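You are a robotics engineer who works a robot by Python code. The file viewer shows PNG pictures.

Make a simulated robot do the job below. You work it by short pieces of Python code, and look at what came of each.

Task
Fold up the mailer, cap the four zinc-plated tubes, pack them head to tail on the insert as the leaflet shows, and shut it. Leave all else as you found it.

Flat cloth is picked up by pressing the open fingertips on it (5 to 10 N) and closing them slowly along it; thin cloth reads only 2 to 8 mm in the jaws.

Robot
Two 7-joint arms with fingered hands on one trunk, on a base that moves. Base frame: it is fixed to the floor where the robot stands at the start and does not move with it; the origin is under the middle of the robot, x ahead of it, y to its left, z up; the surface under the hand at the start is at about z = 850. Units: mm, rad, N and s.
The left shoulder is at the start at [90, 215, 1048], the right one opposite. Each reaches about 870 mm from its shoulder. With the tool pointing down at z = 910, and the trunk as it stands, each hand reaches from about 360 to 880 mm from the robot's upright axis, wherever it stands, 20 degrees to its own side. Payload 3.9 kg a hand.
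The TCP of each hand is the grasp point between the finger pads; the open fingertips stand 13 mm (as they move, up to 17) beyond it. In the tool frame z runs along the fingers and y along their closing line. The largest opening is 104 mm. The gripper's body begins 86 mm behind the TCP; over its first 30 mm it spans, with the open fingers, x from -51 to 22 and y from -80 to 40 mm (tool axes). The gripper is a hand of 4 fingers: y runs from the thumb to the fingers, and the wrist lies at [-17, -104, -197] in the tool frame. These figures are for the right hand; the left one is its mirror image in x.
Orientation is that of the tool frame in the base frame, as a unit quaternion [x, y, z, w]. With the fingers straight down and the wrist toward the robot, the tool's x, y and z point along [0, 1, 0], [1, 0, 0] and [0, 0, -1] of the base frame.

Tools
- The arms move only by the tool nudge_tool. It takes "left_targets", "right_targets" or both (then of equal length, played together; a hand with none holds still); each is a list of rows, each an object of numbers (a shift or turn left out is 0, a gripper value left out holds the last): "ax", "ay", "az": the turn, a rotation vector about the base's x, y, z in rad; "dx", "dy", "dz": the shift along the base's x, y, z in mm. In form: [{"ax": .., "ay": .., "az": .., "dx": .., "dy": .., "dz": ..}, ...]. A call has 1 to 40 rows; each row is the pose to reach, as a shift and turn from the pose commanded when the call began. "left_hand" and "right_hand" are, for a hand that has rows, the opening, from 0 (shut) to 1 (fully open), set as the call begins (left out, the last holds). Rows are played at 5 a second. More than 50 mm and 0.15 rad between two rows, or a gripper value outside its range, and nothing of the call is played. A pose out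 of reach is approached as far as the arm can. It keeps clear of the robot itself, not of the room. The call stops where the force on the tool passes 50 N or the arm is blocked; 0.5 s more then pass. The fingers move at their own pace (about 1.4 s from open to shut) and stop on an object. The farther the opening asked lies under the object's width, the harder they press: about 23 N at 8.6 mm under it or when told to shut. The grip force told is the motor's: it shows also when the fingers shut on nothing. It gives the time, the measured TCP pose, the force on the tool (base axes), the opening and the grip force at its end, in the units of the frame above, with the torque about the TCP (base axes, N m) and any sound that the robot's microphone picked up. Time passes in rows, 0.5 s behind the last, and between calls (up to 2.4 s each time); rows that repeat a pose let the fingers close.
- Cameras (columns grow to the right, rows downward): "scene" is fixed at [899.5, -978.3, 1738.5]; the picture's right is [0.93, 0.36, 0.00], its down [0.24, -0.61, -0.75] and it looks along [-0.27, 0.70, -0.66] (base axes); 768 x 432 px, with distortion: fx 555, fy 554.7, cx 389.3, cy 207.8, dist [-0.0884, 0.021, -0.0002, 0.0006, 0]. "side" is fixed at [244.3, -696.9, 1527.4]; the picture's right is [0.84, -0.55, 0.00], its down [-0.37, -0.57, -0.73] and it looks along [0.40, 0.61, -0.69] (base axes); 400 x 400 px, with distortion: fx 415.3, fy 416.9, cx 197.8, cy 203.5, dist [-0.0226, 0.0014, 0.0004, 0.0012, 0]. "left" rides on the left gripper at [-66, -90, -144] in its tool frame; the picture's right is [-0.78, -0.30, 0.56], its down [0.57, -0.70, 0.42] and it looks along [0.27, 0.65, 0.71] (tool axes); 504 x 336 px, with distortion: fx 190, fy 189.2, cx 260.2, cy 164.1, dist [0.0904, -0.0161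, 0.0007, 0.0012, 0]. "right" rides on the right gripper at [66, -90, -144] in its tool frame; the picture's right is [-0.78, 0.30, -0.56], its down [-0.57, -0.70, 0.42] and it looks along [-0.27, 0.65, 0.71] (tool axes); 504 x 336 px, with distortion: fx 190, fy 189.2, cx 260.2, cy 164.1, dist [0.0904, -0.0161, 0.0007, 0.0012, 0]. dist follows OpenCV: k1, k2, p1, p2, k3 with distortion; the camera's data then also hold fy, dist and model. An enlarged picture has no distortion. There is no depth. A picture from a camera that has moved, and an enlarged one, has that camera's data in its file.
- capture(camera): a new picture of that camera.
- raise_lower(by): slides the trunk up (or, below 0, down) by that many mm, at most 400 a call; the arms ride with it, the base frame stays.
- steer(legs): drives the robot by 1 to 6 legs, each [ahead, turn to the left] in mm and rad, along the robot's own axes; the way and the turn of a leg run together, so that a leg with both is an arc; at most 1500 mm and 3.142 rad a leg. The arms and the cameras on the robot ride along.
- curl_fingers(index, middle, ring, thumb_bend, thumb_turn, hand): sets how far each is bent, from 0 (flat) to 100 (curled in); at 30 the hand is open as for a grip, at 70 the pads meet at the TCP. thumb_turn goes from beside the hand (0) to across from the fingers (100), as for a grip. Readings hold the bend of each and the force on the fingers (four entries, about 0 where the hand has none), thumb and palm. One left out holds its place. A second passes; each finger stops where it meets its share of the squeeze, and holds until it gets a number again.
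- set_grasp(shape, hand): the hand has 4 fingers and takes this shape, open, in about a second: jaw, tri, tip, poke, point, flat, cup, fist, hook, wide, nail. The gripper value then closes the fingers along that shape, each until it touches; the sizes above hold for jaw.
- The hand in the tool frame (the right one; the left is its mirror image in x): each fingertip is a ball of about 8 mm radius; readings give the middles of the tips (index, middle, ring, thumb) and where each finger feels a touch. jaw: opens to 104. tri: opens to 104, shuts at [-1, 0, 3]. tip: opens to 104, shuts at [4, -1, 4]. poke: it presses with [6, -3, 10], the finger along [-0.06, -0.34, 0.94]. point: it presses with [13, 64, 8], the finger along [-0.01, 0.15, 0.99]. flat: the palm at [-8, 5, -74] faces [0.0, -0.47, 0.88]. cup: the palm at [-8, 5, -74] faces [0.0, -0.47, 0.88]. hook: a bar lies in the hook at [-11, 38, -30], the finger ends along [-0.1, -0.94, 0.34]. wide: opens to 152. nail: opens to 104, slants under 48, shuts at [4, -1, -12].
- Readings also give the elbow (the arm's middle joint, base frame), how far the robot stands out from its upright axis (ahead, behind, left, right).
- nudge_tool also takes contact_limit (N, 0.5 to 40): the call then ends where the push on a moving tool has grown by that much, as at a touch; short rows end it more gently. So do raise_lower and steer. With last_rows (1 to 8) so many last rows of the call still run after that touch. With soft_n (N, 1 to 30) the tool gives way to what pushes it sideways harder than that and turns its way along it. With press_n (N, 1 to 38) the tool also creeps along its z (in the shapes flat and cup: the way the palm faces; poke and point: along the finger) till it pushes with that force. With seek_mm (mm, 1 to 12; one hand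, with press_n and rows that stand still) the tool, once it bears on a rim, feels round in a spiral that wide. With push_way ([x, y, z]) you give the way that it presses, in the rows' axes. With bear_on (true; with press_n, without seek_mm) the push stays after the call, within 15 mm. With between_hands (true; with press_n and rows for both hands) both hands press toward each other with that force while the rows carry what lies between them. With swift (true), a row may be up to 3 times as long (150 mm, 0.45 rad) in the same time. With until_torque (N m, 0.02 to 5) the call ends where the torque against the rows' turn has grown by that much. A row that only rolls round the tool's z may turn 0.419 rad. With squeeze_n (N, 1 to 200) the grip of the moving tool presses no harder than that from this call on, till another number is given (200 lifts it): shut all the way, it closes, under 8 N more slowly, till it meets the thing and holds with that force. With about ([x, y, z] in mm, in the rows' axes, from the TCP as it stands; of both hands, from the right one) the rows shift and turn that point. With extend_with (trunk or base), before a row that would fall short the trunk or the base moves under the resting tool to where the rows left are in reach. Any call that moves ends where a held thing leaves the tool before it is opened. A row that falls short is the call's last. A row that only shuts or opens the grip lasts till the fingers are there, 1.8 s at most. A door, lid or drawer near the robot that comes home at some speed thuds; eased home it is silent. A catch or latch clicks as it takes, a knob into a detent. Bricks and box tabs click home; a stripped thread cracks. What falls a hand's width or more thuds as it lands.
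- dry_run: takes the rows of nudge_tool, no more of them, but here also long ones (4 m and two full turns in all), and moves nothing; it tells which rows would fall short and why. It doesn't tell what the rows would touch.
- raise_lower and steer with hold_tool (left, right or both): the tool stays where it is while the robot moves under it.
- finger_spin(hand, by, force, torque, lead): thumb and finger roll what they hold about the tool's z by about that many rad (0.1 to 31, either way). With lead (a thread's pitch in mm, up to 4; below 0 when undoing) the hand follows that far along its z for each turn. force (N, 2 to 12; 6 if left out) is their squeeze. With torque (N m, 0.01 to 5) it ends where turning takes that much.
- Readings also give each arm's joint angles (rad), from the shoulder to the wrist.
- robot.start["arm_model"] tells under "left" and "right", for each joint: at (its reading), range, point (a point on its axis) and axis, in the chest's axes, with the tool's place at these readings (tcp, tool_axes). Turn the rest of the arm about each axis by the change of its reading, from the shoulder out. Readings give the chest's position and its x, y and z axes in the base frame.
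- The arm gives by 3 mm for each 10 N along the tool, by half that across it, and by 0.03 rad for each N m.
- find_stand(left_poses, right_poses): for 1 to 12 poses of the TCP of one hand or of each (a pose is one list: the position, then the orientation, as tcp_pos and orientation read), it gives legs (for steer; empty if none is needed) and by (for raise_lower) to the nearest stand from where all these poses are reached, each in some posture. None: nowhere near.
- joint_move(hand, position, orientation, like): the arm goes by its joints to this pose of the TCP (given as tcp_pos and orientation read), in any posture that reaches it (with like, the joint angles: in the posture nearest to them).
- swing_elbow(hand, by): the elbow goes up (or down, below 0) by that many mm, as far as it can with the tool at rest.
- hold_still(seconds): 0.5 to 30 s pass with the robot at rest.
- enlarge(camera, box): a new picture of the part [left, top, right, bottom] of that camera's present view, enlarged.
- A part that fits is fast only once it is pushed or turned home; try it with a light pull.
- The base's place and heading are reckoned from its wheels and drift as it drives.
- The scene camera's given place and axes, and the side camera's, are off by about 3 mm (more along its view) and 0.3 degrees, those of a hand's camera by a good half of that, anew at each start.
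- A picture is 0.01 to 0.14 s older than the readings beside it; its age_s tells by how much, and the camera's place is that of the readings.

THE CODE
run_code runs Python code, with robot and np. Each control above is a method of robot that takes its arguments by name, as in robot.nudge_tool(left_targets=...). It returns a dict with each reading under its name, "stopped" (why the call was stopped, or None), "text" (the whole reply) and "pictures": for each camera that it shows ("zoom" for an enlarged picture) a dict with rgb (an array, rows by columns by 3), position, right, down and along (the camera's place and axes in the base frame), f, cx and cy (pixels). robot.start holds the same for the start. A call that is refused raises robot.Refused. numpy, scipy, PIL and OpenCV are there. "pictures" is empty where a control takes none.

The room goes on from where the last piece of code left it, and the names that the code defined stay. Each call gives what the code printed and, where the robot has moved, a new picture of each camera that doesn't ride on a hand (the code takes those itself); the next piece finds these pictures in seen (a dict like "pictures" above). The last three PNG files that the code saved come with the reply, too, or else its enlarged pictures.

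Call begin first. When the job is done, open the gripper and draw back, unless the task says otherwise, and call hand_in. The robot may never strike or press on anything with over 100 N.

Request:
begin()

```text
The code runs in /workdir/runs/start0.
time_s: 0.0
left_tcp_pos: [605.7, -29.4, 1072.5]
left_orientation: [0.707, 0.707, 0.0, 0.0]
left_ft_force: [-1.1, 1.0, -0.5]
left_torque: [0.0, -0.01, 0.01]
left_opening: 103.8
left_grasp_force: 0.1
left_shape: jaw
left_bend: [30.0, 30.0, 30.0, 30.0, 98.0]
left_finger forces: [0.1, 0.0, 0.0, 0.1, 0.1, 0.0]
left_fingertips: [[-11.9, 58.8, 3.1], [10.5, 60.3, 4.1], [35.1, 60.1, 0.3], [0.1, -59.7, 1.2]]
left_joint angles: [1.883, 0.719, -1.138, 1.23, -1.792, 1.559, -2.234]
left_elbow: [349.5, 274.6, 1166.6]
right_tcp_pos: [442.5, -414.0, 1054.8]
right_orientation: [0.707, 0.707, 0.0, 0.0]
right_ft_force: [-0.3, 0.5, 0.1]
right_torque: [0.03, -0.04, -0.02]
right_opening: 103.7
right_grasp_force: 0.0
right_shape: jaw
right_bend: [30.0, 30.0, 30.0, 30.0, 98.0]
right_finger forces: [0.0, 0.1, 0.1, 0.0, 0.0, 0.0]
right_fingertips: [[11.9, 58.7, 3.0], [-11.1, 60.3, 4.3], [-34.6, 59.1, -0.2], [0.3, -59.8, 1.0]]
right_joint angles: [0.675, 2.56, -0.738, 1.878, -0.611, 0.899, 2.89]
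right_elbow: [-4.5, -404.8, 1233.8]
trunk travel left (down, up): [-475.0, 465.0]
robot x, y, heading: [2.3, 0.1, 0.002]
stands out: [683.0, 235.0, 347.0, 536.0]
chest position: [-1.2, -0.2, 1020.7]
chest axes: [[1.0, 0.0, -0.0002], [0.0, 1.0, 0.0001], [0.0002, -0.0001, 1.0]]
at 0 s; pictures: scene, side
```

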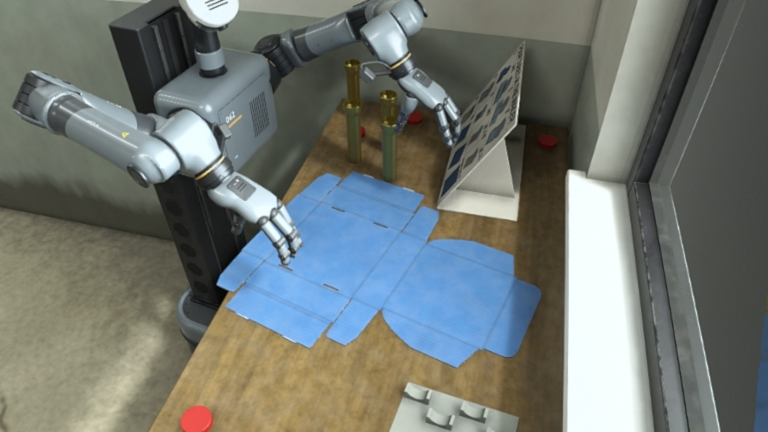

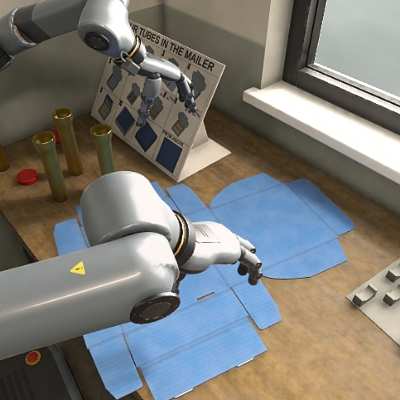

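```python
import numpy as np, cv2, time
from PIL import Image
print(robot.start.keys())
for k,v in robot.start.items():
    if k not in ('pictures','text'): print(k, v)
for k,v in robot.start['pictures'].items():
    print(k,{a:(b if a!='rgb' else b.shape) for a,b in v.items()})
l=robot.capture(camera='left'); r=robot.capture(camera='right')
for n,p in (('left',l),('right',r)):
    v=p['pictures'][n]
    print(n,{a:(b if a!='rgb' else b.shape) for a,b in v.items()})
    Image.fromarray(v['rgb']).resize((1008,672),Image.LANCZOS).save(n+'.png')
```

```text
dict_keys(['stopped', 'text', 'time_s', 'left_tcp_pos', 'left_orientation', 'left_ft_force', 'left_torque', 'left_opening', 'left_grasp_force', 'left_shape', 'left_bend', 'left_finger forces', 'left_fingertips', 'left_joint angles', 'left_elbow', 'right_tcp_pos', 'right_orientation', 'right_ft_force', 'right_torque', 'right_opening', 'right_grasp_force', 'right_shape', 'right_bend', 'right_finger forces', 'right_fingertips', 'right_joint angles', 'right_elbow', 'trunk travel left (down, up)', 'robot x, y, heading', 'stands out', 'chest position', 'chest axes', 'pictures', 'arm_model'])
stopped None
time_s 0.0
left_tcp_pos [605.7, -29.4, 1072.5]
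left_orientation [0.707, 0.707, 0.0, 0.0]
left_ft_force [-1.1, 1.0, -0.5]
left_torque [0.0, -0.01, 0.01]
left_opening 103.8
left_grasp_force 0.1
left_shape jaw
left_bend [30.0, 30.0, 30.0, 30.0, 98.0]
left_finger forces [0.1, 0.0, 0.0, 0.1, 0.1, 0.0]
left_fingertips [[-11.9, 58.8, 3.1], [10.5, 60.3, 4.1], [35.1, 60.1, 0.3], [0.1, -59.7, 1.2]]
left_joint angles [1.883, 0.719, -1.138, 1.23, -1.792, 1.559, -2.234]
left_elbow [349.5, 274.6, 1166.6]
right_tcp_pos [442.5, -414.0, 1054.8]
right_orientation [0.707, 0.707, 0.0, 0.0]
right_ft_force [-0.3, 0.5, 0.1]
right_torque [0.03, -0.04, -0.02]
right_opening 103.7
right_grasp_force 0.0
right_shape jaw
right_bend [30.0, 30.0, 30.0, 30.0, 98.0]
right_finger forces [0.0, 0.1, 0.1, 0.0, 0.0, 0.0]
right_fingertips [[11.9, 58.7, 3.0], [-11.1, 60.3, 4.3], [-34.6, 59.1, -0.2], [0.3, -59.8, 1.0]]
right_joint angles [0.675, 2.56, -0.738, 1.878, -0.611, 0.899, 2.89]
right_elbow [-4.5, -404.8, 1233.8]
trunk travel left (down, up) [-475.0, 465.0]
robot x, y, heading [2.3, 0.1, 0.002]
stands out [683.0, 235.0, 347.0, 536.0]
chest position [-1.2, -0.2, 1020.7]
chest axes [[1.0, 0.0, -0.0002], [0.0, 1.0, 0.0001], [0.0002, -0.0001, 1.0]]
arm_model {'left': {'at': [1.88408, 0.71925, -1.13865, 1.23133, -1.79315, 1.55788, -2.23385], 'range': [[-1.15192, 2.96706], [-0.40143, 2.56563], [-2.56563, 2.56563], [0.03491, 2.51327], [-2.86234, 2.86234], [-2.00713, 2.00713], [-3.00197, 3.00197]], 'point': [[69.8, 153.7, 0.1], [89.4, 215.2, 25.7], [164.8, 241.8, 59.5], [347.3, 275.6, 145.6], [423.9, 207.6, 193.4], [500.9, -13.0, 247.7], [534.0, -13.0, 203.7]], 'axis': [[0.0, -0.9554, -0.2954], [-0.3082, -0.281, 0.9089], [-0.8689, -0.3058, -0.3893], [0.4421, -0.1258, -0.8881], [-0.4992, 0.7881, -0.3602], [0.6294, 0.6155, 0.4744], [-0.6019, 0.0001, 0.7986]],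 'slides': [False, False, False, False, False, False, False], 'tcp': [605.3, -29.8, 51.1], 'tool_axes': [[0.0, 1.0, -0.0001], [1.0, 0.0, 0.0001], [0.0001, -0.0001, -1.0]]}, 'right': {'at': [0.67492, 2.56005, -0.73793, 1.8778, -0.60999, 0.89972, 2.89044], 'range': [[-1.15192, 2.96706], [-0.40143, 2.56563], [-2.56563, 2.56563], [0.03491, 2.51327], [-2.86234, 2.86234], [-2.00713, 2.00713], [-3.00197, 3.00197]], 'point': [[69.8, -153.4, 0.1], [82.7, -221.6, 4.4], [48.2, -272.8, 65.3], [-5.4, -404.0, 212.9], [98.3, -445.6, 230.1], [337.7, -431.2, 230.1], [370.8, -431.2, 186.2]], 'axis': [[0.0, -0.9553, 0.2956], [-0.7807, -0.1847, -0.597], [-0.3974, -0.5905, 0.7024], [0.1685, 0.7055, 0.6884], [0.98, -0.1951, -0.0399], [0.1989, 0.9686, 0.1493], [0.602, -0.0005, -0.7985]], 'slides': [False, False, False, False, False, False, False], 'tcp': [442.2, -414.5, 33.6], 'tool_axes': [[0.0004, 1.0, -0.0003], [1.0, -0.0004, 0.0002], [0.0002, -0.0003, -1.0]]}}
scene {'position': array([ 899.5, -978.3, 1738.5]), 'right': array([0.9321, 0.3622, 0.    ]), 'down': array([ 0.2388, -0.6146, -0.7518]), 'along': array([-0.2723,  0.7008, -0.6594]), 'f': 555.0, 'cx': 389.3, 'cy': 207.8, 'fy': 554.7, 'dist': array([-0.0884,  0.021 , -0.0002,  0.0006,  0.    ]), 'model': 'radial', 'age_s': 0.086, 'rgb': (432, 768, 3)}
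right {'position': array([ 352. , -348.3, 1199.7]), 'right': array([ 0.2958, -0.7765,  0.5563]), 'down': array([-0.7018, -0.5717, -0.4249]), 'along': array([ 0.648 , -0.2648, -0.7141]), 'f': 190.0, 'cx': 260.2, 'cy': 164.1, 'fy': 189.2, 'dist': array([ 0.0904, -0.0161,  0.0007,  0.0012,  0.    ]), 'model': 'radial', 'age_s': 0.039, 'rgb': (336, 504, 3)}
left {'position': array([ 514.9,  -95.5, 1216.8]), 'right': array([-0.295 , -0.7772, -0.556 ]), 'down': array([-0.7022,  0.5709, -0.4255]), 'along': array([ 0.648 ,  0.2648, -0.7141]), 'f': 190.0, 'cx': 260.2, 'cy': 164.1, 'fy': 189.2, 'dist': array([ 0.0904, -0.0161,  0.0007,  0.0012,  0.    ]), 'model': 'radial', 'age_s': 0.027, 'rgb': (336, 504, 3)}
side {'position': array([ 244.3, -696.9, 1527.4]), 'right': array([ 0.8381, -0.5455,  0.    ]), 'down': array([-0.3739, -0.5745, -0.7281]), 'along': array([ 0.3972,  0.6102, -0.6855]), 'f': 415.3, 'cx': 197.8, 'cy': 203.5, 'fy': 416.9, 'dist': array([-0.0226,  0.0014,  0.0004,  0.0012,  0.    ]), 'model': 'radial', 'age_s': 0.098, 'rgb': (400, 400, 3)}
left {'position': array([ 514.9,  -95.5, 1216.8]), 'right': array([-0.295 , -0.7772, -0.556 ]), 'down': array([-0.7022,  0.5709, -0.4255]), 'along': array([ 0.648 ,  0.2648, -0.7141]), 'f': 190.0, 'cx': 260.2, 'cy': 164.1, 'fy': 189.2, 'dist': array([ 0.0904, -0.0161,  0.0007,  0.0012,  0.    ]), 'model': 'radial', 'age_s': 0.027, 'rgb': (336, 504, 3)}
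right {'position': array([ 352. , -348.3, 1199.7]), 'right': array([ 0.2958, -0.7765,  0.5563]), 'down': array([-0.7018, -0.5717, -0.4249]), 'along': array([ 0.648 , -0.2648, -0.7141]), 'f': 190.0, 'cx': 260.2, 'cy': 164.1, 'fy': 189.2, 'dist': array([ 0.0904, -0.0161,  0.0007,  0.0012,  0.    ]), 'model': 'radial', 'age_s': 0.039, 'rgb': (336, 504, 3)}
at 0 s; pictures: left.png, right.png
```

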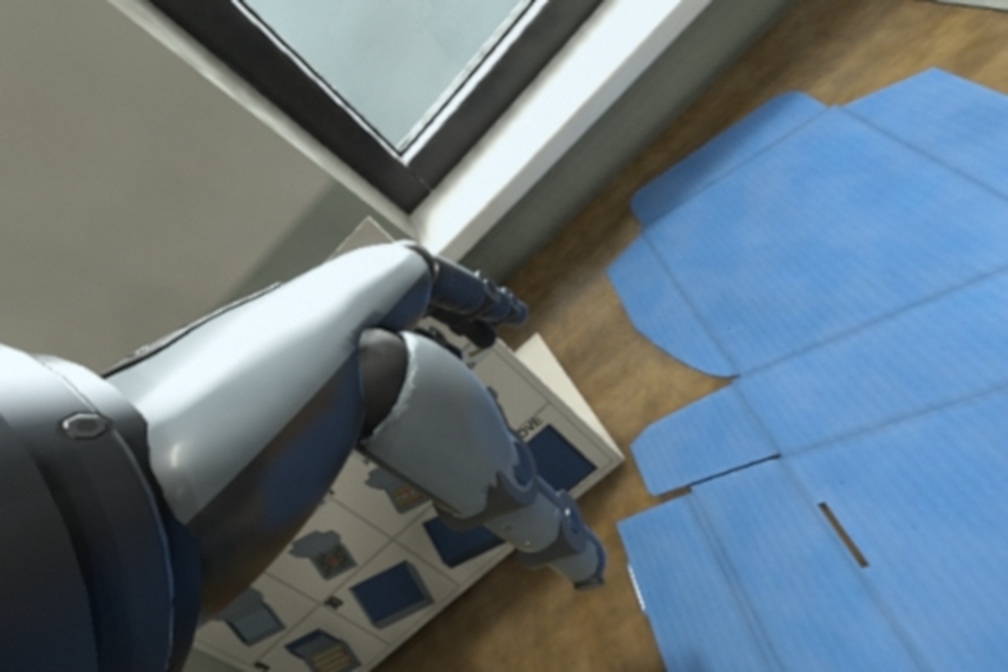

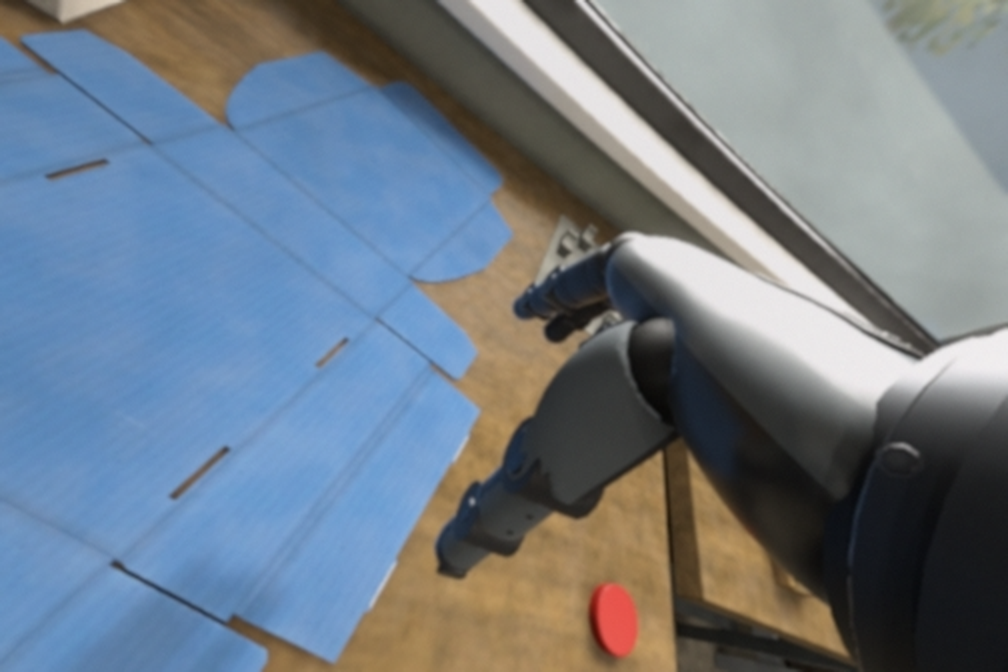

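```python
z=robot.enlarge(camera='side',box=[80,10,240,190]); print(z['text'])
print({a:(b if a!='rgb' else b.shape) for a,b in z['pictures']['zoom'].items()})
z=robot.enlarge(camera='scene',box=[320,40,580,230])
z=robot.enlarge(camera='scene',box=[200,150,560,390])
```

```text
2.21 times; it has an f, cx and cy of its own
{'position': array([ 244.3, -696.9, 1527.4]), 'right': array([ 0.8381, -0.5455,  0.    ]), 'down': array([-0.3739, -0.5745, -0.7281]), 'along': array([ 0.3972,  0.6102, -0.6855]), 'f': 918.8, 'cx': 284.7, 'cy': 429.7, 'age_s': 0.098, 'rgb': (400, 400, 3)}
at 0 s; pictures: 004_zoom.png, 005_zoom.png, 006_zoom.png
```

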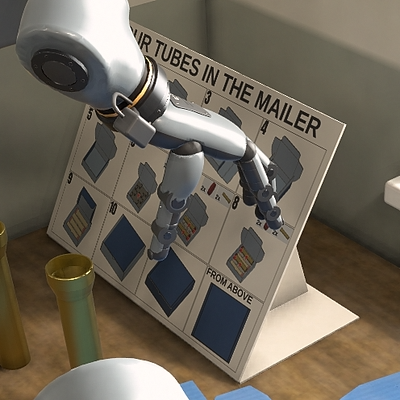

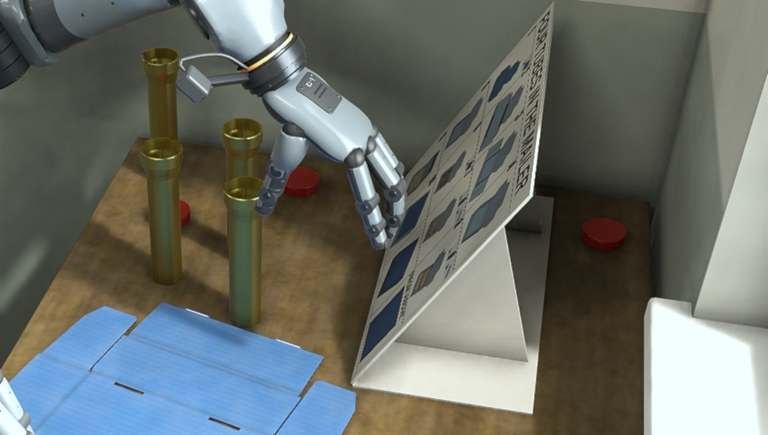

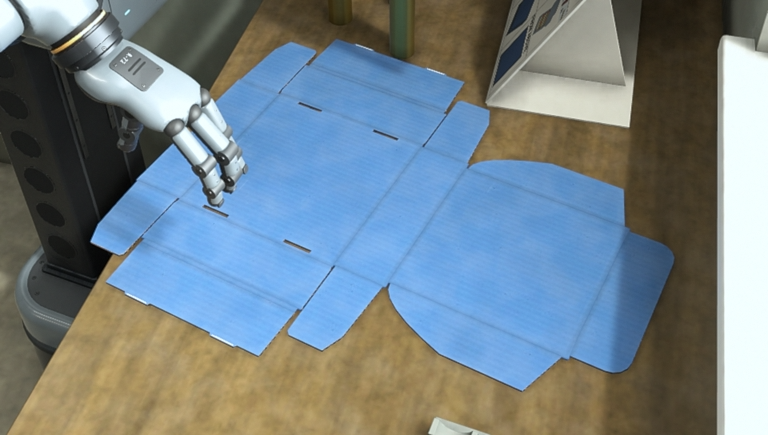

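```python
lib = r'''
import numpy as np, cv2, time
from PIL import Image, ImageDraw
from scipy.spatial.transform import Rotation as Rot, Slerp
np.set_printoptions(precision=1, suppress=True, linewidth=160)
def A(*a): return np.array(a[0] if len(a)==1 else a,float)
def unit(v): v=np.array(v,float); return v/np.linalg.norm(v)
def Kof(p): return np.array([[p['f'],0,p['cx']],[0,p.get('fy',p['f']),p['cy']],[0,0,1.]])
def Dof(p): return np.array(p['dist'],float) if p.get('dist') is not None else np.zeros(5)
def Rof(p): return np.array([p['right'],p['down'],p['along']],float)
def ray(p,uv):
    n=cv2.undistortPointsIter(np.array([[uv]],float),Kof(p),Dof(p),None,None,(cv2.TERM_CRITERIA_COUNT|cv2.TERM_CRITERIA_EPS,100,1e-9))[0,0]
    return unit(Rof(p).T@np.array([n[0],n[1],1]))
def onz(p,uv,z=850.):
    d=ray(p,uv); o=np.array(p['position'],float); return o+d*(z-o[2])/d[2]
def onplane(p,uv,pt,n):
    d=ray(p,uv); o=np.array(p['position'],float); n=A(n); return o+d*((A(pt)-o)@n)/(d@n)
def proj(p,X):
    X=np.atleast_2d(np.array(X,float)); c=(X-p['position'])@Rof(p).T
    uv,_=cv2.projectPoints(c,np.zeros(3),np.zeros(3),Kof(p),Dof(p)); return uv[:,0,:]
def tri(*obs):
    M=np.zeros((3,3)); b=np.zeros(3); L=[]
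    for p,uv in obs:
        d=ray(p,uv); o=np.array(p['position'],float); P=np.eye(3)-np.outer(d,d); M+=P; b+=P@o; L.append((P,o))
    x=np.linalg.solve(M,b); return x,[round(float(np.linalg.norm(P@(x-o))),1) for P,o in L]
def cap(c): return robot.capture(camera=c)['pictures'][c]
def zoom(c,box): return robot.enlarge(camera=c,box=[int(b) for b in box])['pictures']['zoom']
def save(p,name,s=2):
    im=Image.fromarray(p['rgb'] if isinstance(p,dict) else p)
    if s!=1: im=im.resize((int(im.width*s),int(im.height*s)),Image.LANCZOS)
    im.save(name+'.png')
def rect(p,o,u,v,w,h,s=2.):
    # picture of the plane o+a*u+b*v, a in 0..w, b in 0..h, s px per mm
    a,b=np.meshgrid(np.arange(int(w*s))/s,np.arange(int(h*s))/s)
    X=A(o)+a.reshape(-1,1)*A(u)+b.reshape(-1,1)*A(v)
    c=(X-p['position'])@Rof(p).T
    zc=np.maximum(c[:,2],1e-3); x=c[:,0]/zc; y=c[:,1]/zc; r2=x*x+y*y; k=Dof(p)
    bad=(c[:,2]<1)|(r2>3.0)
    g=1+k[0]*r2+k[1]*r2**2+k[4]*r2**3
    xd=x*g+2*k[2]*x*y+k[3]*(r2+2*x*x); yd=y*g+k[2]*(r2+2*y*y)+2*k[3]*x*y
    K=Kof(p); U=xd*K[0,0]+K[0,2]; V=yd*K[1,1]+K[1,2]; U[bad]=-10; V[bad]=-10
    return cv2.remap(p['rgb'],U.reshape(a.shape).astype(np.float32),V.reshape(a.shape).astype(np.float32),cv2.INTER_CUBIC)
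def top(p,x0,x1,y0,y1,z=851.,s=1.5,grid=50):
    # top view: up = +x, left = +y
    im=rect(p,[x1,y1,z],[0,-1,0],[-1,0,0],y1-y0,x1-x0,s)
    im=Image.fromarray(im); d=ImageDraw.Draw(im,'RGBA')
    if grid:
        for x in range(int(np.ceil(x0/grid))*grid,int(x1)+1,grid):
            d.line([(0,(x1-x)*s),(im.width,(x1-x)*s)],fill=(255,255,0,60)); d.text((2,(x1-x)*s),str(x),fill=(255,255,0,255))
        for y in range(int(np.ceil(y0/grid))*grid,int(y1)+1,grid):
            d.line([((y1-y)*s,0),((y1-y)*s,im.height)],fill=(255,255,0,60)); d.text(((y1-y)*s+2,2),str(y),fill=(255,255,0,255))
    return np.array(im)
'''
open('lib0.py','w').write(lib); exec(lib)
sc=robot.start['pictures']['scene']; sd=robot.start['pictures']['side']
save(top(sc,150,1100,-900,500,851,0.9),'t1',1)
save(top(sd,150,1100,-900,500,851,0.9),'t2',1)
```

```text
at 0 s; pictures: t1.png, t2.png
```

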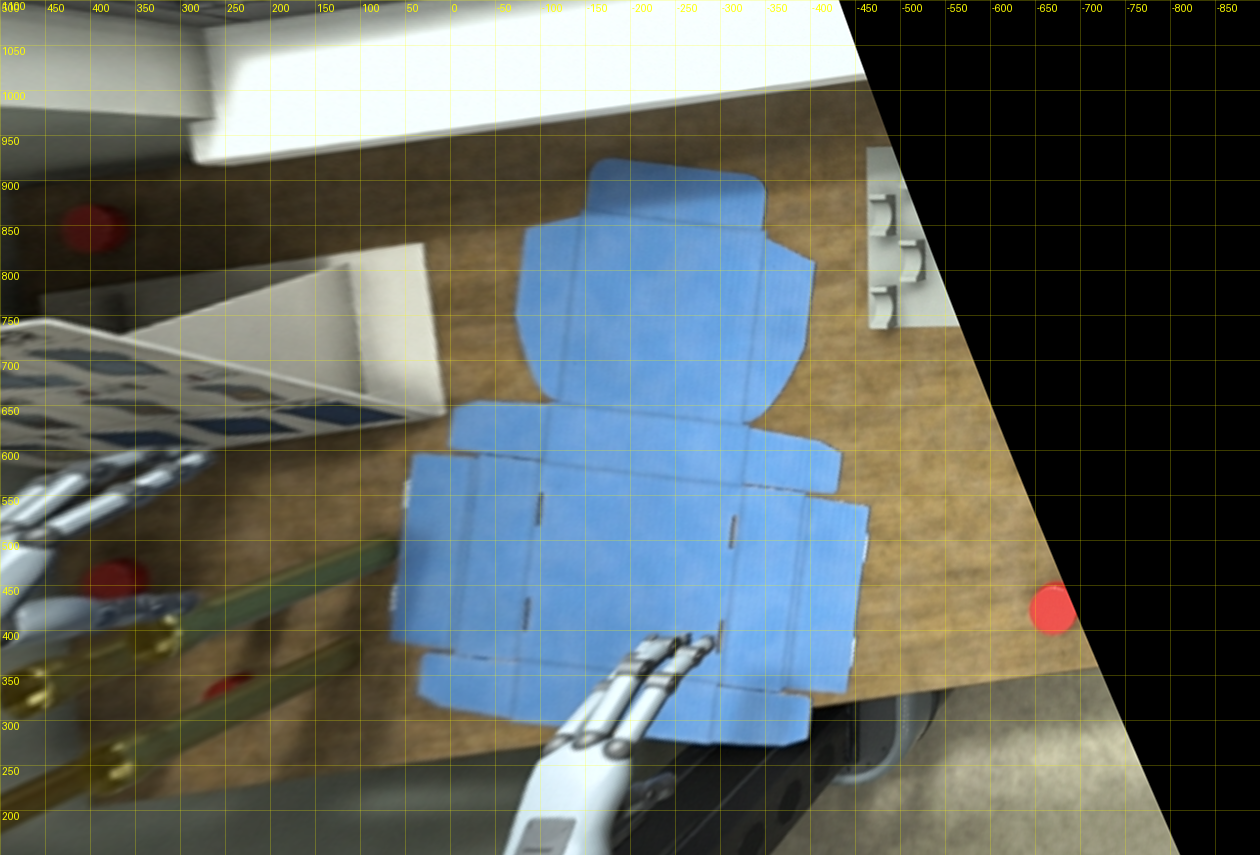

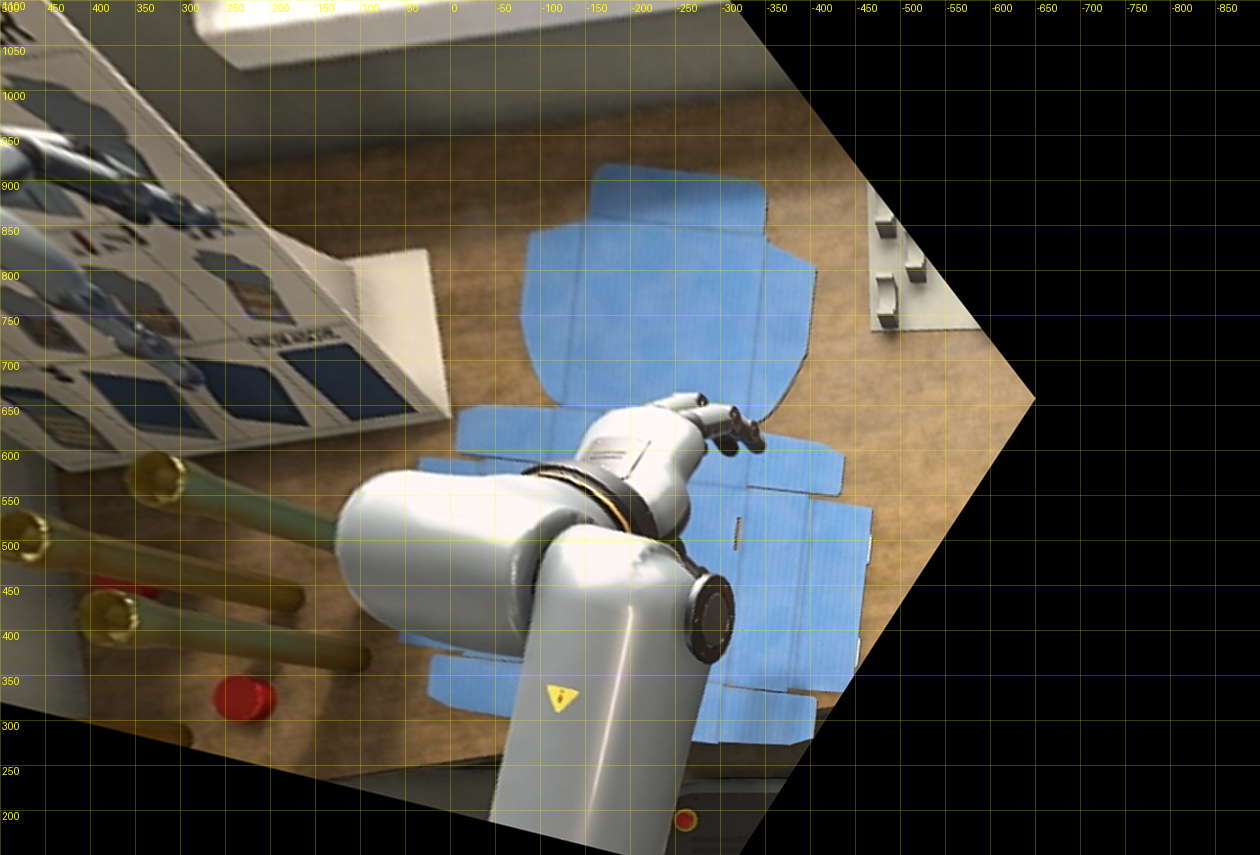

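```python
lib1 = r'''
S={'r':robot.start}
def upd(r):
    S['r']=r; return r
def pos(h): return A(S['r'][h+'_tcp_pos'])
def ori(h): return Rot.from_quat(S['r'][h+'_orientation'])
def frc(h): return A(S['r'][h+'_ft_force'])
def brief(r=None,hs=('left','right')):
    r=r or S['r']
    print('t',r['time_s'],'stopped:',r['stopped'])
    for h in hs:
        R=Rot.from_quat(r[h+'_orientation']).as_matrix()
        print(' ',h,'p',r[h+'_tcp_pos'],'y',np.round(R[:,1],2).tolist(),'z',np.round(R[:,2],2).tolist(),'F',r[h+'_ft_force'],'T',r[h+'_torque'],'op',r[h+'_opening'],'g',r[h+'_grasp_force'],'ff',r[h+'_finger forces'])
    std=set(robot.start.keys())
    for k in r:
        if k not in std: print('  ',k,':',r[k])
RD=Rot.from_quat([0.70710678,0.70710678,0,0])
def Rz(d): return Rot.from_euler('z',d,degrees=True)
def Ry(d): return Rot.from_euler('y',d,degrees=True)
def Rx(d): return Rot.from_euler('x',d,degrees=True)
def Ryz(y,z):
    z=unit(z); y=A(y); y=unit(y-z*(y@z)); return Rot.from_matrix(np.array([np.cross(y,z),y,z]).T)
def mkrow(p0,R0,p,R):
    d=A(p)-p0; a=(R*R0.inv()).as_rotvec()
    return dict(dx=float(d[0]),dy=float(d[1]),dz=float(d[2]),ax=float(a[0]),ay=float(a[1]),az=float(a[2]))
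def interp(p0,R0,p1,R1,n):
    dv=(R1*R0.inv()).as_rotvec()
    return [(p0+(p1-p0)*(i/n),Rot.from_rotvec(dv*(i/n))*R0) for i in range(1,n+1)]
def nsteps(p0,R0,p1,R1,st,ar):
    return max(1,int(np.ceil(np.linalg.norm(p1-p0)/st-1e-6)),int(np.ceil((R1*R0.inv()).magnitude()/ar-1e-6)))
CMD={}
def cmd(h):
    if h in CMD: return CMD[h]
    return pos(h),ori(h)
def play(L=None,R=None,quiet=False,**kw):
    # L,R: lists of absolute (p,Rot) rows
    n=len(L or R); i=0; r=None
    while i<n:
        a={}
        m=min(40,n-i)
        for h,P in (('left',L),('right',R)):
            if P:
                p0,R0=cmd(h); a[h+'_targets']=[mkrow(p0,R0,p,Q) for p,Q in P[i:i+m]]
        r=upd(robot.nudge_tool(**a,**kw))
        for h,P in (('left',L),('right',R)):
            if P:
                p,Q=P[i+m-1]
                if r['stopped'] is None and not any(k in kw for k in ('press_n','soft_n','about')) and np.linalg.norm(pos(h)-p)<15: CMD[h]=(A(p),Q)
                else: CMD.pop(h,None)
        i+=m
        if r['stopped']: break
    if not quiet: brief(r,[h for h,P in (('left',L),('right',R)) if P])
    return r
def path(h,wps,st=40,ar=0.12):
    p0,R0=cmd(h); out=[]
    for w in wps:
        if isinstance(w,tuple): p1,R1=w
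        else: p1,R1=w,None
        p1=p0 if p1 is None else A(p1); R1=R0 if R1 is None else R1
        out+=interp(p0,R0,p1,R1,nsteps(p0,R0,p1,R1,st,ar)); p0,R0=p1,R1
    return out
def go(h,*wps,st=40,ar=0.12,op=None,hold=0,**kw):
    P=path(h,wps,st,ar); P+= [P[-1]]*hold
    if op is not None: kw[h+'_hand']=float(op)
    return play(**{'L' if h=='left' else 'R':P},**kw)
def rel(h,d,**kw): return go(h,cmd(h)[0]+A(d),**kw)
def dry(h,*wps):
    p0,R0=cmd(h); rows=[]; Rl=R0; pl=p0
    for w in wps:
        p1,R1=w if isinstance(w,tuple) else (w,None)
        pl=pl if p1 is None else A(p1); Rl=Rl if R1 is None else R1
        rows.append(mkrow(p0,R0,pl,Rl))
    r=robot.dry_run(**{h+'_targets':rows}); print(r['text']); return r
def jm(h,p,R,like=None,quiet=False):
    kw={} if like is None else {'like':[float(x) for x in like]}
    r=upd(robot.joint_move(hand=h,position=[float(x) for x in p],orientation=[float(x) for x in R.as_quat()],**kw)); CMD.pop(h,None)
    if not quiet: brief(r,[h]); print('  q',r[h+'_joint angles'],'elbow',r[h+'_elbow'])
    return r
def lift(by,**kw):
    r=upd(robot.raise_lower(by=by,**kw)); CMD.clear(); brief(r); print(r['chest position']); return r
def drive(legs,**kw):
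    r=upd(robot.steer(legs=legs,**kw)); CMD.clear(); brief(r); print(r['robot x, y, heading']); return r
def shape(h,s):
    r=upd(robot.set_grasp(shape=s,hand=h)); print(s,r[h+'_fingertips'],r[h+'_bend']); return r
def curl(h,**kw):
    r=upd(robot.curl_fingers(hand=h,**kw)); print(r[h+'_fingertips'],r[h+'_bend'],r[h+'_finger forces']); return r
def still(s=0.6):
    r=upd(robot.hold_still(seconds=s)); return r
def tips(h): return pos(h)+ori(h).apply(A(S['r'][h+'_fingertips']))
'''
open('lib1.py','w').write(lib1); exec(lib1)
r=go('left',[520,-40,1150],[430,20,1250])
print(r['text'])
```

```text
t 2.0 stopped: None
  left p [433.2, 19.0, 1247.6] y [1.0, 0.0, 0.0] z [0.0, 0.0, -1.0] F [0.8, -0.1, 0.1] T [0.0, 0.04, -0.02] op 103.8 g 0.1 ff [0.0, 0.0, 0.0, 0.0, 0.0, 0.0]
   left joints allow a turn about the tool's z of : [0.873, -1.047]
time_s: 2.0
left_tcp_pos: [433.2, 19.0, 1247.6]
left_orientation: [0.707, 0.707, 0.0, 0.0]
left_ft_force: [0.8, -0.1, 0.1]
left_torque: [0.0, 0.04, -0.02]
left_opening: 103.8
left_grasp_force: 0.1
left_shape: jaw
left_bend: [30.0, 30.0, 30.0, 30.0, 98.0]
left_finger forces: [0.0, 0.0, 0.0, 0.0, 0.0, 0.0]
left_fingertips: [[-11.9, 58.8, 3.1], [10.5, 60.3, 4.1], [35.1, 60.1, 0.3], [0.1, -59.7, 1.2]]
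left_joint angles: [2.304, 0.986, -1.168, 1.374, -1.419, 1.859, -2.201]
left_elbow: [257.2, 316.3, 1264.5]
right_tcp_pos: [444.0, -415.0, 1053.7]
right_orientation: [0.707, 0.707, 0.0, -0.001]
right_ft_force: [0.0, 0.1, -0.1]
right_torque: [-0.02, 0.01, 0.03]
right_opening: 103.7
right_grasp_force: 0.0
right_shape: jaw
right_bend: [30.0, 30.0, 30.0, 30.0, 98.0]
right_finger forces: [0.0, 0.1, 0.0, 0.0, 0.0, 0.0]
right_fingertips: [[11.9, 58.7, 3.0], [-11.1, 60.3, 4.3], [-34.6, 59.1, -0.2], [0.3, -59.8, 1.0]]
right_joint angles: [0.674, 2.559, -0.738, 1.878, -0.611, 0.899, 2.89]
right_elbow: [-4.5, -404.8, 1233.8]
left joints allow a turn about the tool's z of: [0.873, -1.047]
trunk travel left (down, up): [-475.0, 465.0]
robot x, y, heading: [2.3, 0.1, 0.002]
stands out: [521.0, 235.0, 389.0, 537.0]
chest position: [-0.7, -0.5, 1020.6]
chest axes: [[1.0, 0.0, -0.0008], [0.0, 1.0, 0.0005], [0.0008, -0.0005, 1.0]]
at 2 s; pictures: scene, side
```

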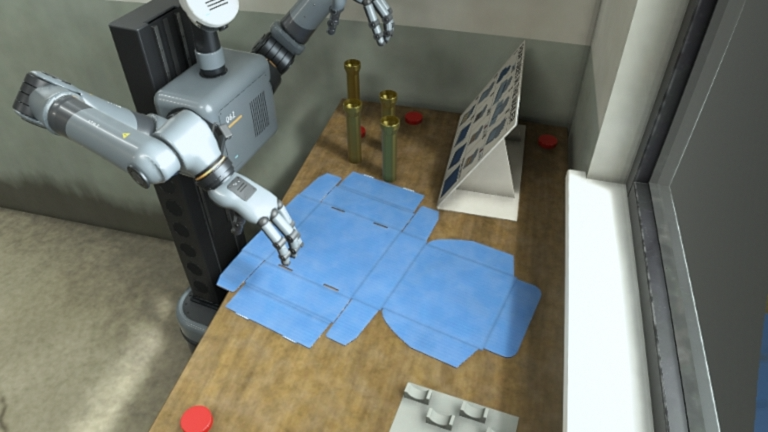

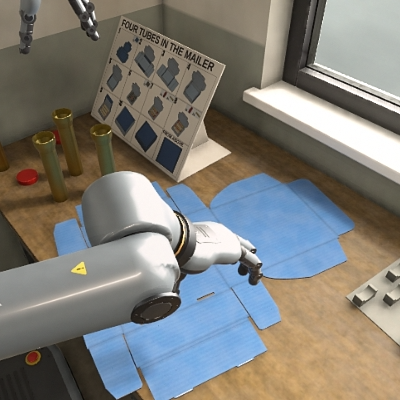

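```python
sc=seen['scene']; sd=seen['side']
c={}
for n,a,b in (('tr',(519,123),(226,65)),('br',(438,208),(178,183)),('tl',(524,40),(124,15))):
    c[n],e=tri((sc,a),(sd,b)); print(n,c[n],e)
u=unit(c['tr']-c['tl']); v=unit(c['br']-c['tr']); W=np.linalg.norm(c['tr']-c['tl']); H=np.linalg.norm(c['br']-c['tr']); print(u,v,W,H)
def mosaic(cam,boxes,o,u,v,w,h,s):
    out=None
    for b in boxes:
        z=zoom(cam,b); im=rect(z,o,u,v,w,h,s)
        m=rect({**z,'rgb':np.full_like(z['rgb'],255)},o,u,v,w,h,s)[:,:,0]>=255
        m=cv2.erode(m.astype(np.uint8),np.ones((5,5)))>0
        if out is None: out=im
        else: out[m]=im[m]
    return out
boxes=[[x,y,x+64,y+64] for x in (85,130,170) for y in (10,50,90,125)]
im=mosaic('side',boxes,c['tl']-u*10-v*10,u,v,W+20,H+20,3.6)
save(im,'leaf',1)
```

```text
tr [ 796.1   34.4 1108.4] [4.1, 4.1]
br [641.8   8.8 843.5] [4.4, 4.4]
tl [ 731.3  436.  1115.7] [2.2, 2.2]
[ 0.2 -1.  -0. ] [-0.5 -0.1 -0.9] 406.8391527595828 307.59604616495426
at 2 s; pictures: leaf.png
```

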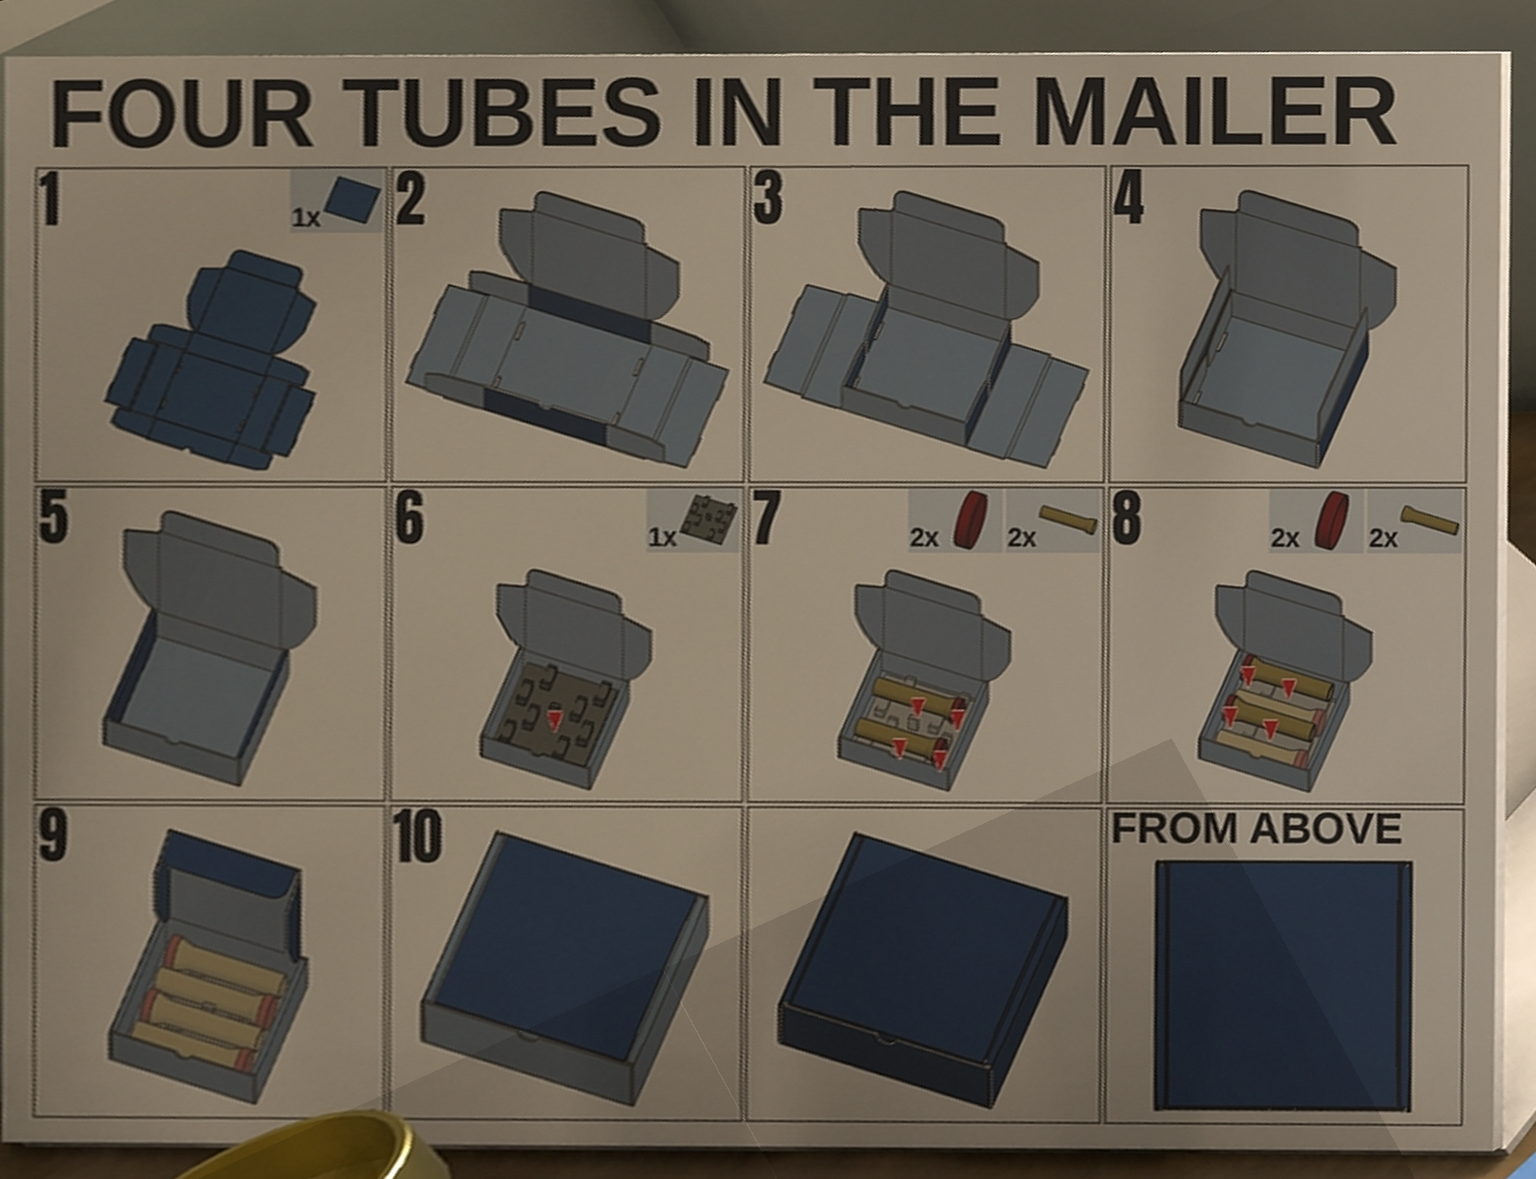

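```python
o=c['tl']-u*10-v*10
def panel(x0,y0,x1,y1,s=9):
    oo=o+u*x0/3.6+v*y0/3.6; w=(x1-x0)/3.6; h=(y1-y0)/3.6
    uv=proj(sd,[oo,oo+u*w,oo+v*h,oo+u*w+v*h]); 
    z=zoom('side',[uv[:,0].min()-2,uv[:,1].min()-2,uv[:,0].max()+2,uv[:,1].max()+2])
    im=rect(z,oo,u,v,w,h,s); return np.clip(im.astype(float)*1.6,0,255).astype(np.uint8)
a=np.hstack([panel(440,550,700,800),panel(790,550,1050,800)])
b=np.hstack([panel(1150,550,1410,800),panel(70,830,330,1080)])
save(np.vstack([a,b]),'leaf2',1)
```

```text
at 2 s; pictures: leaf2.png
```

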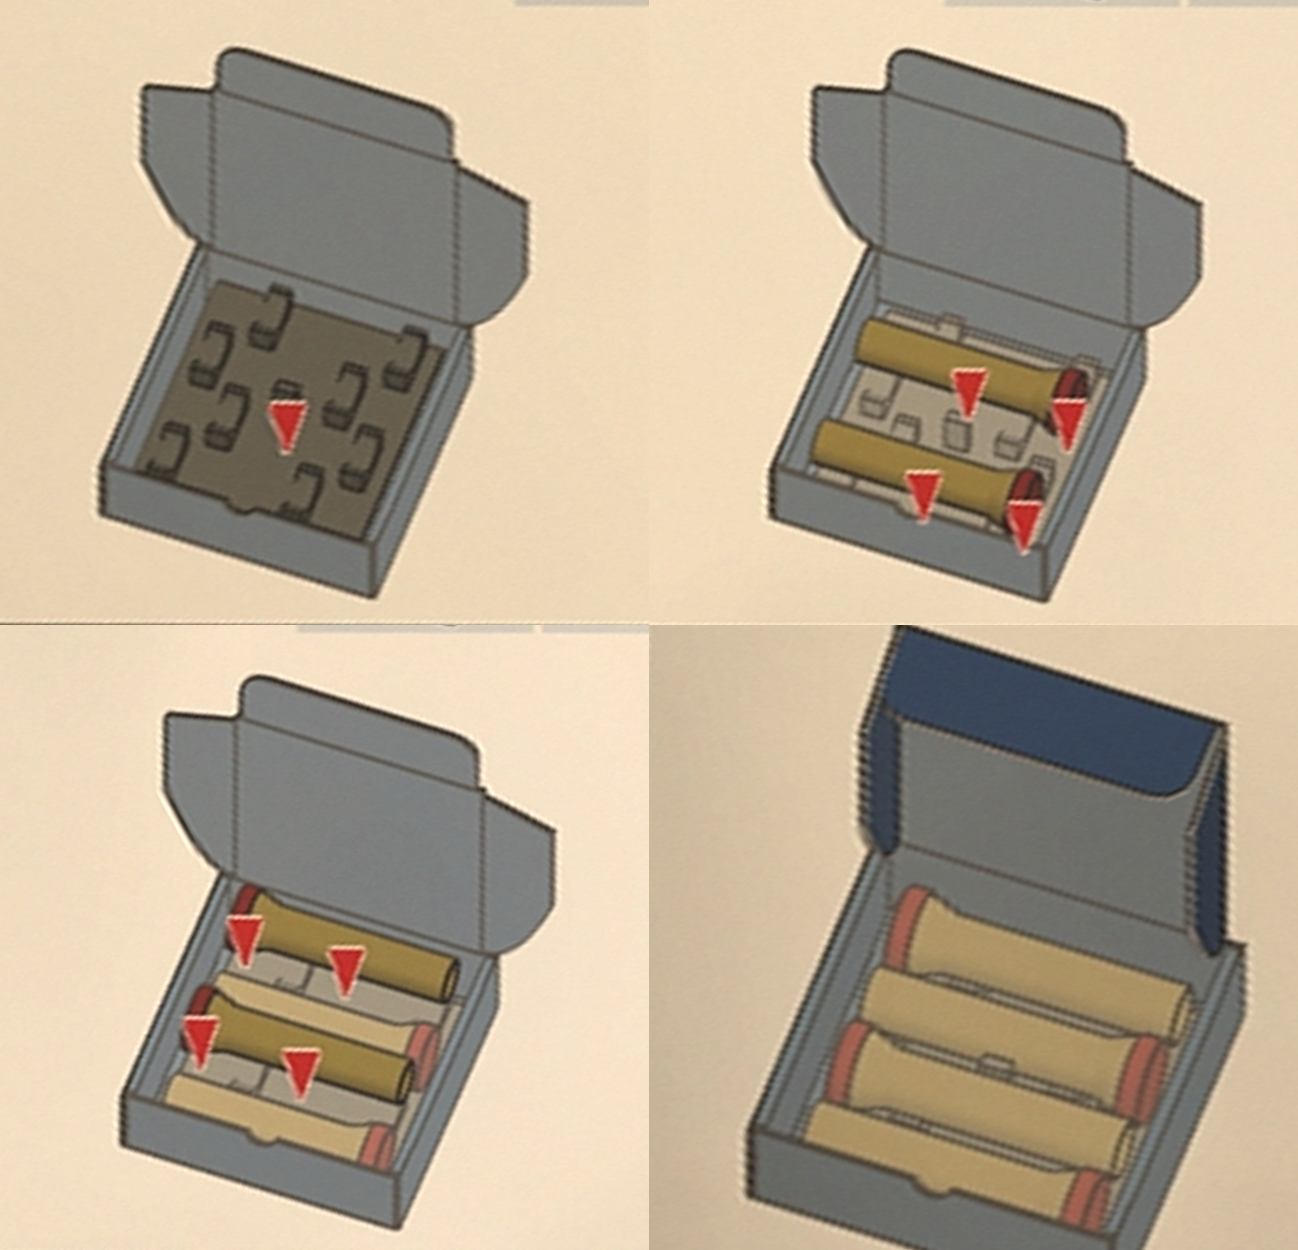

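```python
lib2 = r'''
AM=robot.start['arm_model']
def chest(): return A(S['r']['chest position']), A(S['r']['chest axes']).T
def rodr(ax,a):
    x,y,z=ax; c=np.cos(a); s=np.sin(a); C=1-c
    return np.array([[c+x*x*C,x*y*C-z*s,x*z*C+y*s],[y*x*C+z*s,c+y*y*C,y*z*C-x*s],[z*x*C-y*s,z*y*C+x*s,c+z*z*C]])
_M={h:dict(at=A(AM[h]['at']),pt=A(AM[h]['point']),ax=np.array([unit(a) for a in AM[h]['axis']]),tcp=A(AM[h]['tcp']),R=Rot.from_matrix(A(AM[h]['tool_axes']).T).as_matrix(),rg=A(AM[h]['range'])) for h in ('left','right')}
def fkc(h,q):
    m=_M[h]; R=np.eye(3); t=np.zeros(3); P=[]; X=[]
    for i in range(7):
        p=R@m['pt'][i]+t; a=R@m['ax'][i]; P.append(p); X.append(a)
        Q=rodr(a,q[i]-m['at'][i]); R=Q@R; t=Q@(t-p)+p
    return R@m['tcp']+t, R@m['R'], np.array(P), np.array(X)
def fk(h,q,ch=None):
    c,C=ch or chest(); p,R,P,X=fkc(h,q); return C@p+c, C@R, P@C.T+c
def ik(h,p,R,q0,ch=None,it=60,marg=0.05):
    c,C=ch or chest(); pt=C.T@(A(p)-c); Rt=C.T@R.as_matrix(); q=A(q0).copy(); rg=_M[h]['rg']
    for k in range(it):
        pp,RR,P,X=fkc(h,q); e=np.r_[(pt-pp)/300,Rot.from_matrix(Rt@RR.T).as_rotvec()]
        if np.linalg.norm(e)<1e-3: return q,True
        J=np.vstack([np.cross(X,pp-P).T/300,X.T])
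        w=np.ones(7)
        for _ in range(2):
            Jw=J*w; dq=w*(Jw.T@np.linalg.solve(Jw@Jw.T+1e-3*np.eye(6),e))
            hit=((q<=rg[:,0]+marg+1e-6)&(dq<0))|((q>=rg[:,1]-marg-1e-6)&(dq>0))
            if not hit.any(): break
            w[hit]=0
        n=np.abs(dq).max()
        if n>0.4: dq*=0.4/n
        q=np.clip(q+dq,rg[:,0]+marg,rg[:,1]-marg)
    return q,False
def qnow(h): return A(S['r'][h+'_joint angles'])
def margin(h,q): rg=_M[h]['rg']; return np.minimum(q-rg[:,0],rg[:,1]-q)
def iks(h,p,R,ch=None,n=25,seed=0):
    rs=np.random.RandomState(seed); rg=_M[h]['rg']; out=[]
    for i in range(n):
        q0=qnow(h) if i==0 else rg[:,0]+(rg[:,1]-rg[:,0])*rs.rand(7)
        q,ok=ik(h,p,R,q0,ch)
        if ok: out.append(q)
    return out
def campose(h,p,R):
    s=1 if h=='right' else -1
    return A(p)+R.apply([66*s,-90,-144]), R.apply([-0.2648*s,0.648,0.7141])
'''
open('lib2.py','w').write(lib2); exec(lib2)
for h in ('left','right'): print(fk(h,qnow(h))[0],pos(h)); print(fk(h,qnow(h))[2])
dry('right',([560,-560,1150],RD))
r=go('right',[470,-480,1120],[560,-620,1130])
p=cap('right'); save(p,'r')
```

```text
[ 431.7   18.2 1246.9] [ 433.2   19.  1247.6]
[[  69.1  153.2 1020.7]
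 [  84.5  212.5 1053.5]
 [ 134.4  251.8 1112.6]
 [ 255.9  317.  1263.7]
 [ 302.3  250.7 1342.7]
 [ 327.5   34.5 1443.6]
 [ 360.5   34.6 1399.6]]
[ 441.7 -415.1 1053. ] [ 444.  -415.  1053.7]
[[  69.1 -153.9 1020.6]
 [  82.  -222.1 1024.8]
 [  47.6 -273.4 1085.7]
 [  -5.7 -404.8 1233.2]
 [  98.1 -446.4 1250.2]
 [ 337.5 -431.9 1249.6]
 [ 370.5 -431.9 1205.7]]
every row is in reach
right fingertips at the last pose, as now bent (base frame): [[617.0, -548.0, 1149.0], [618.0, -571.0, 1148.0], [617.0, -595.0, 1152.0], [498.0, -559.0, 1151.0]]
t 4.4 stopped: None
  right p [550.2, -604.6, 1131.7] y [1.0, 0.0, 0.0] z [0.0, 0.0, -1.0] F [1.4, 0.4, 0.3] T [0.0, 0.01, 0.0] op 103.8 g 0.1 ff [0.0, 0.0, 0.0, 0.1, 0.0, 0.0]
   right hand out of reach, approached as far as the arm can : row 8 (row 8: the arm is stretched; short by 16.0 mm and 0.0 rad)
   right joints allow a turn about the tool's z of : [0.0, 0.0]
at 4 s; pictures: scene, side, r.png
```

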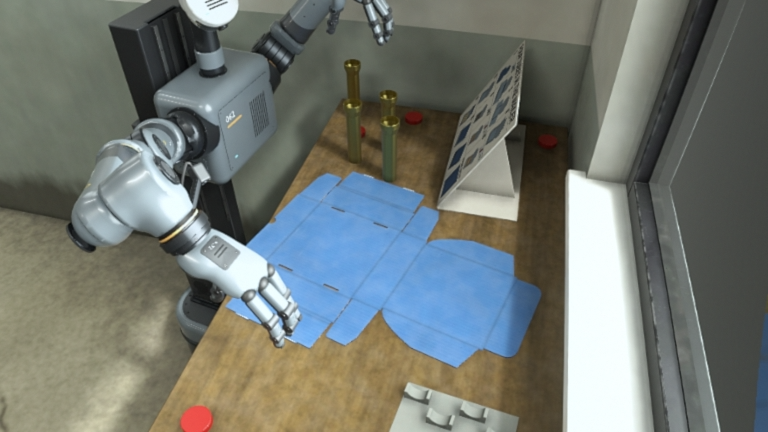

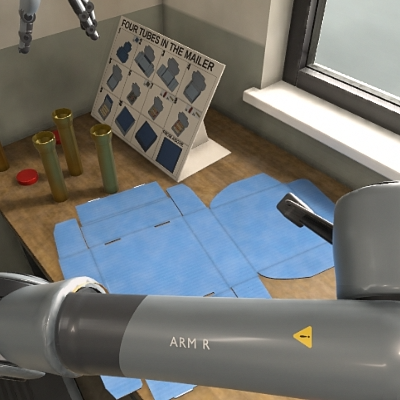

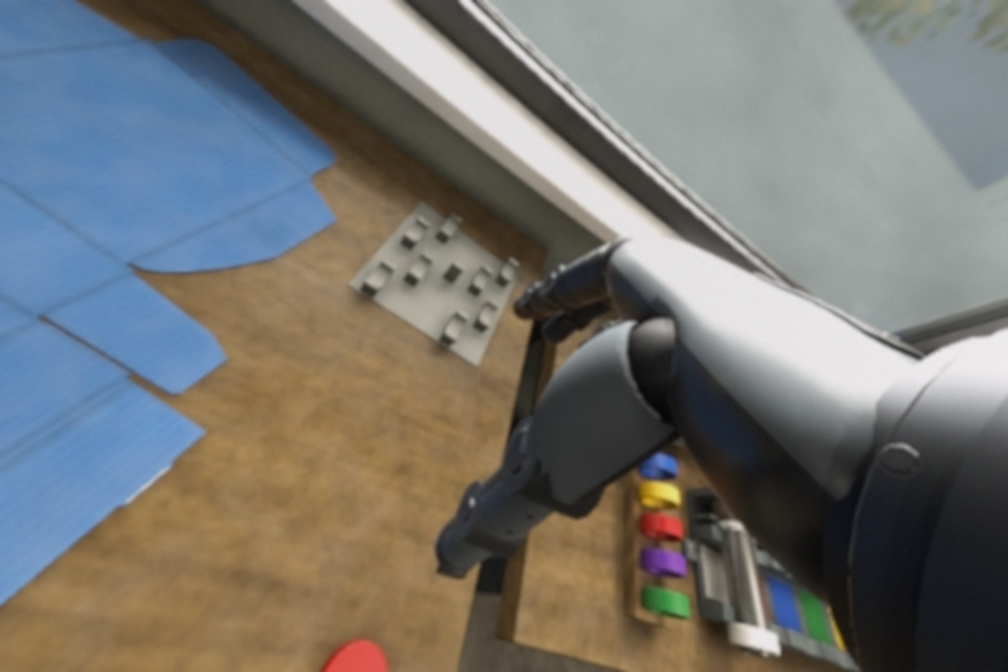

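```python
pR1=p
zi=zoom('right',[165,90,275,190]); save(zi,'a',2)
z=zoom('side',[0,100,130,215]); save(z,'b',2.2); zs_t=z
z=zoom('scene',[325,50,445,190]); save(z,'c',1.8); zc_t=z
```

```text
at 4 s; pictures: a.png, b.png, c.png
```

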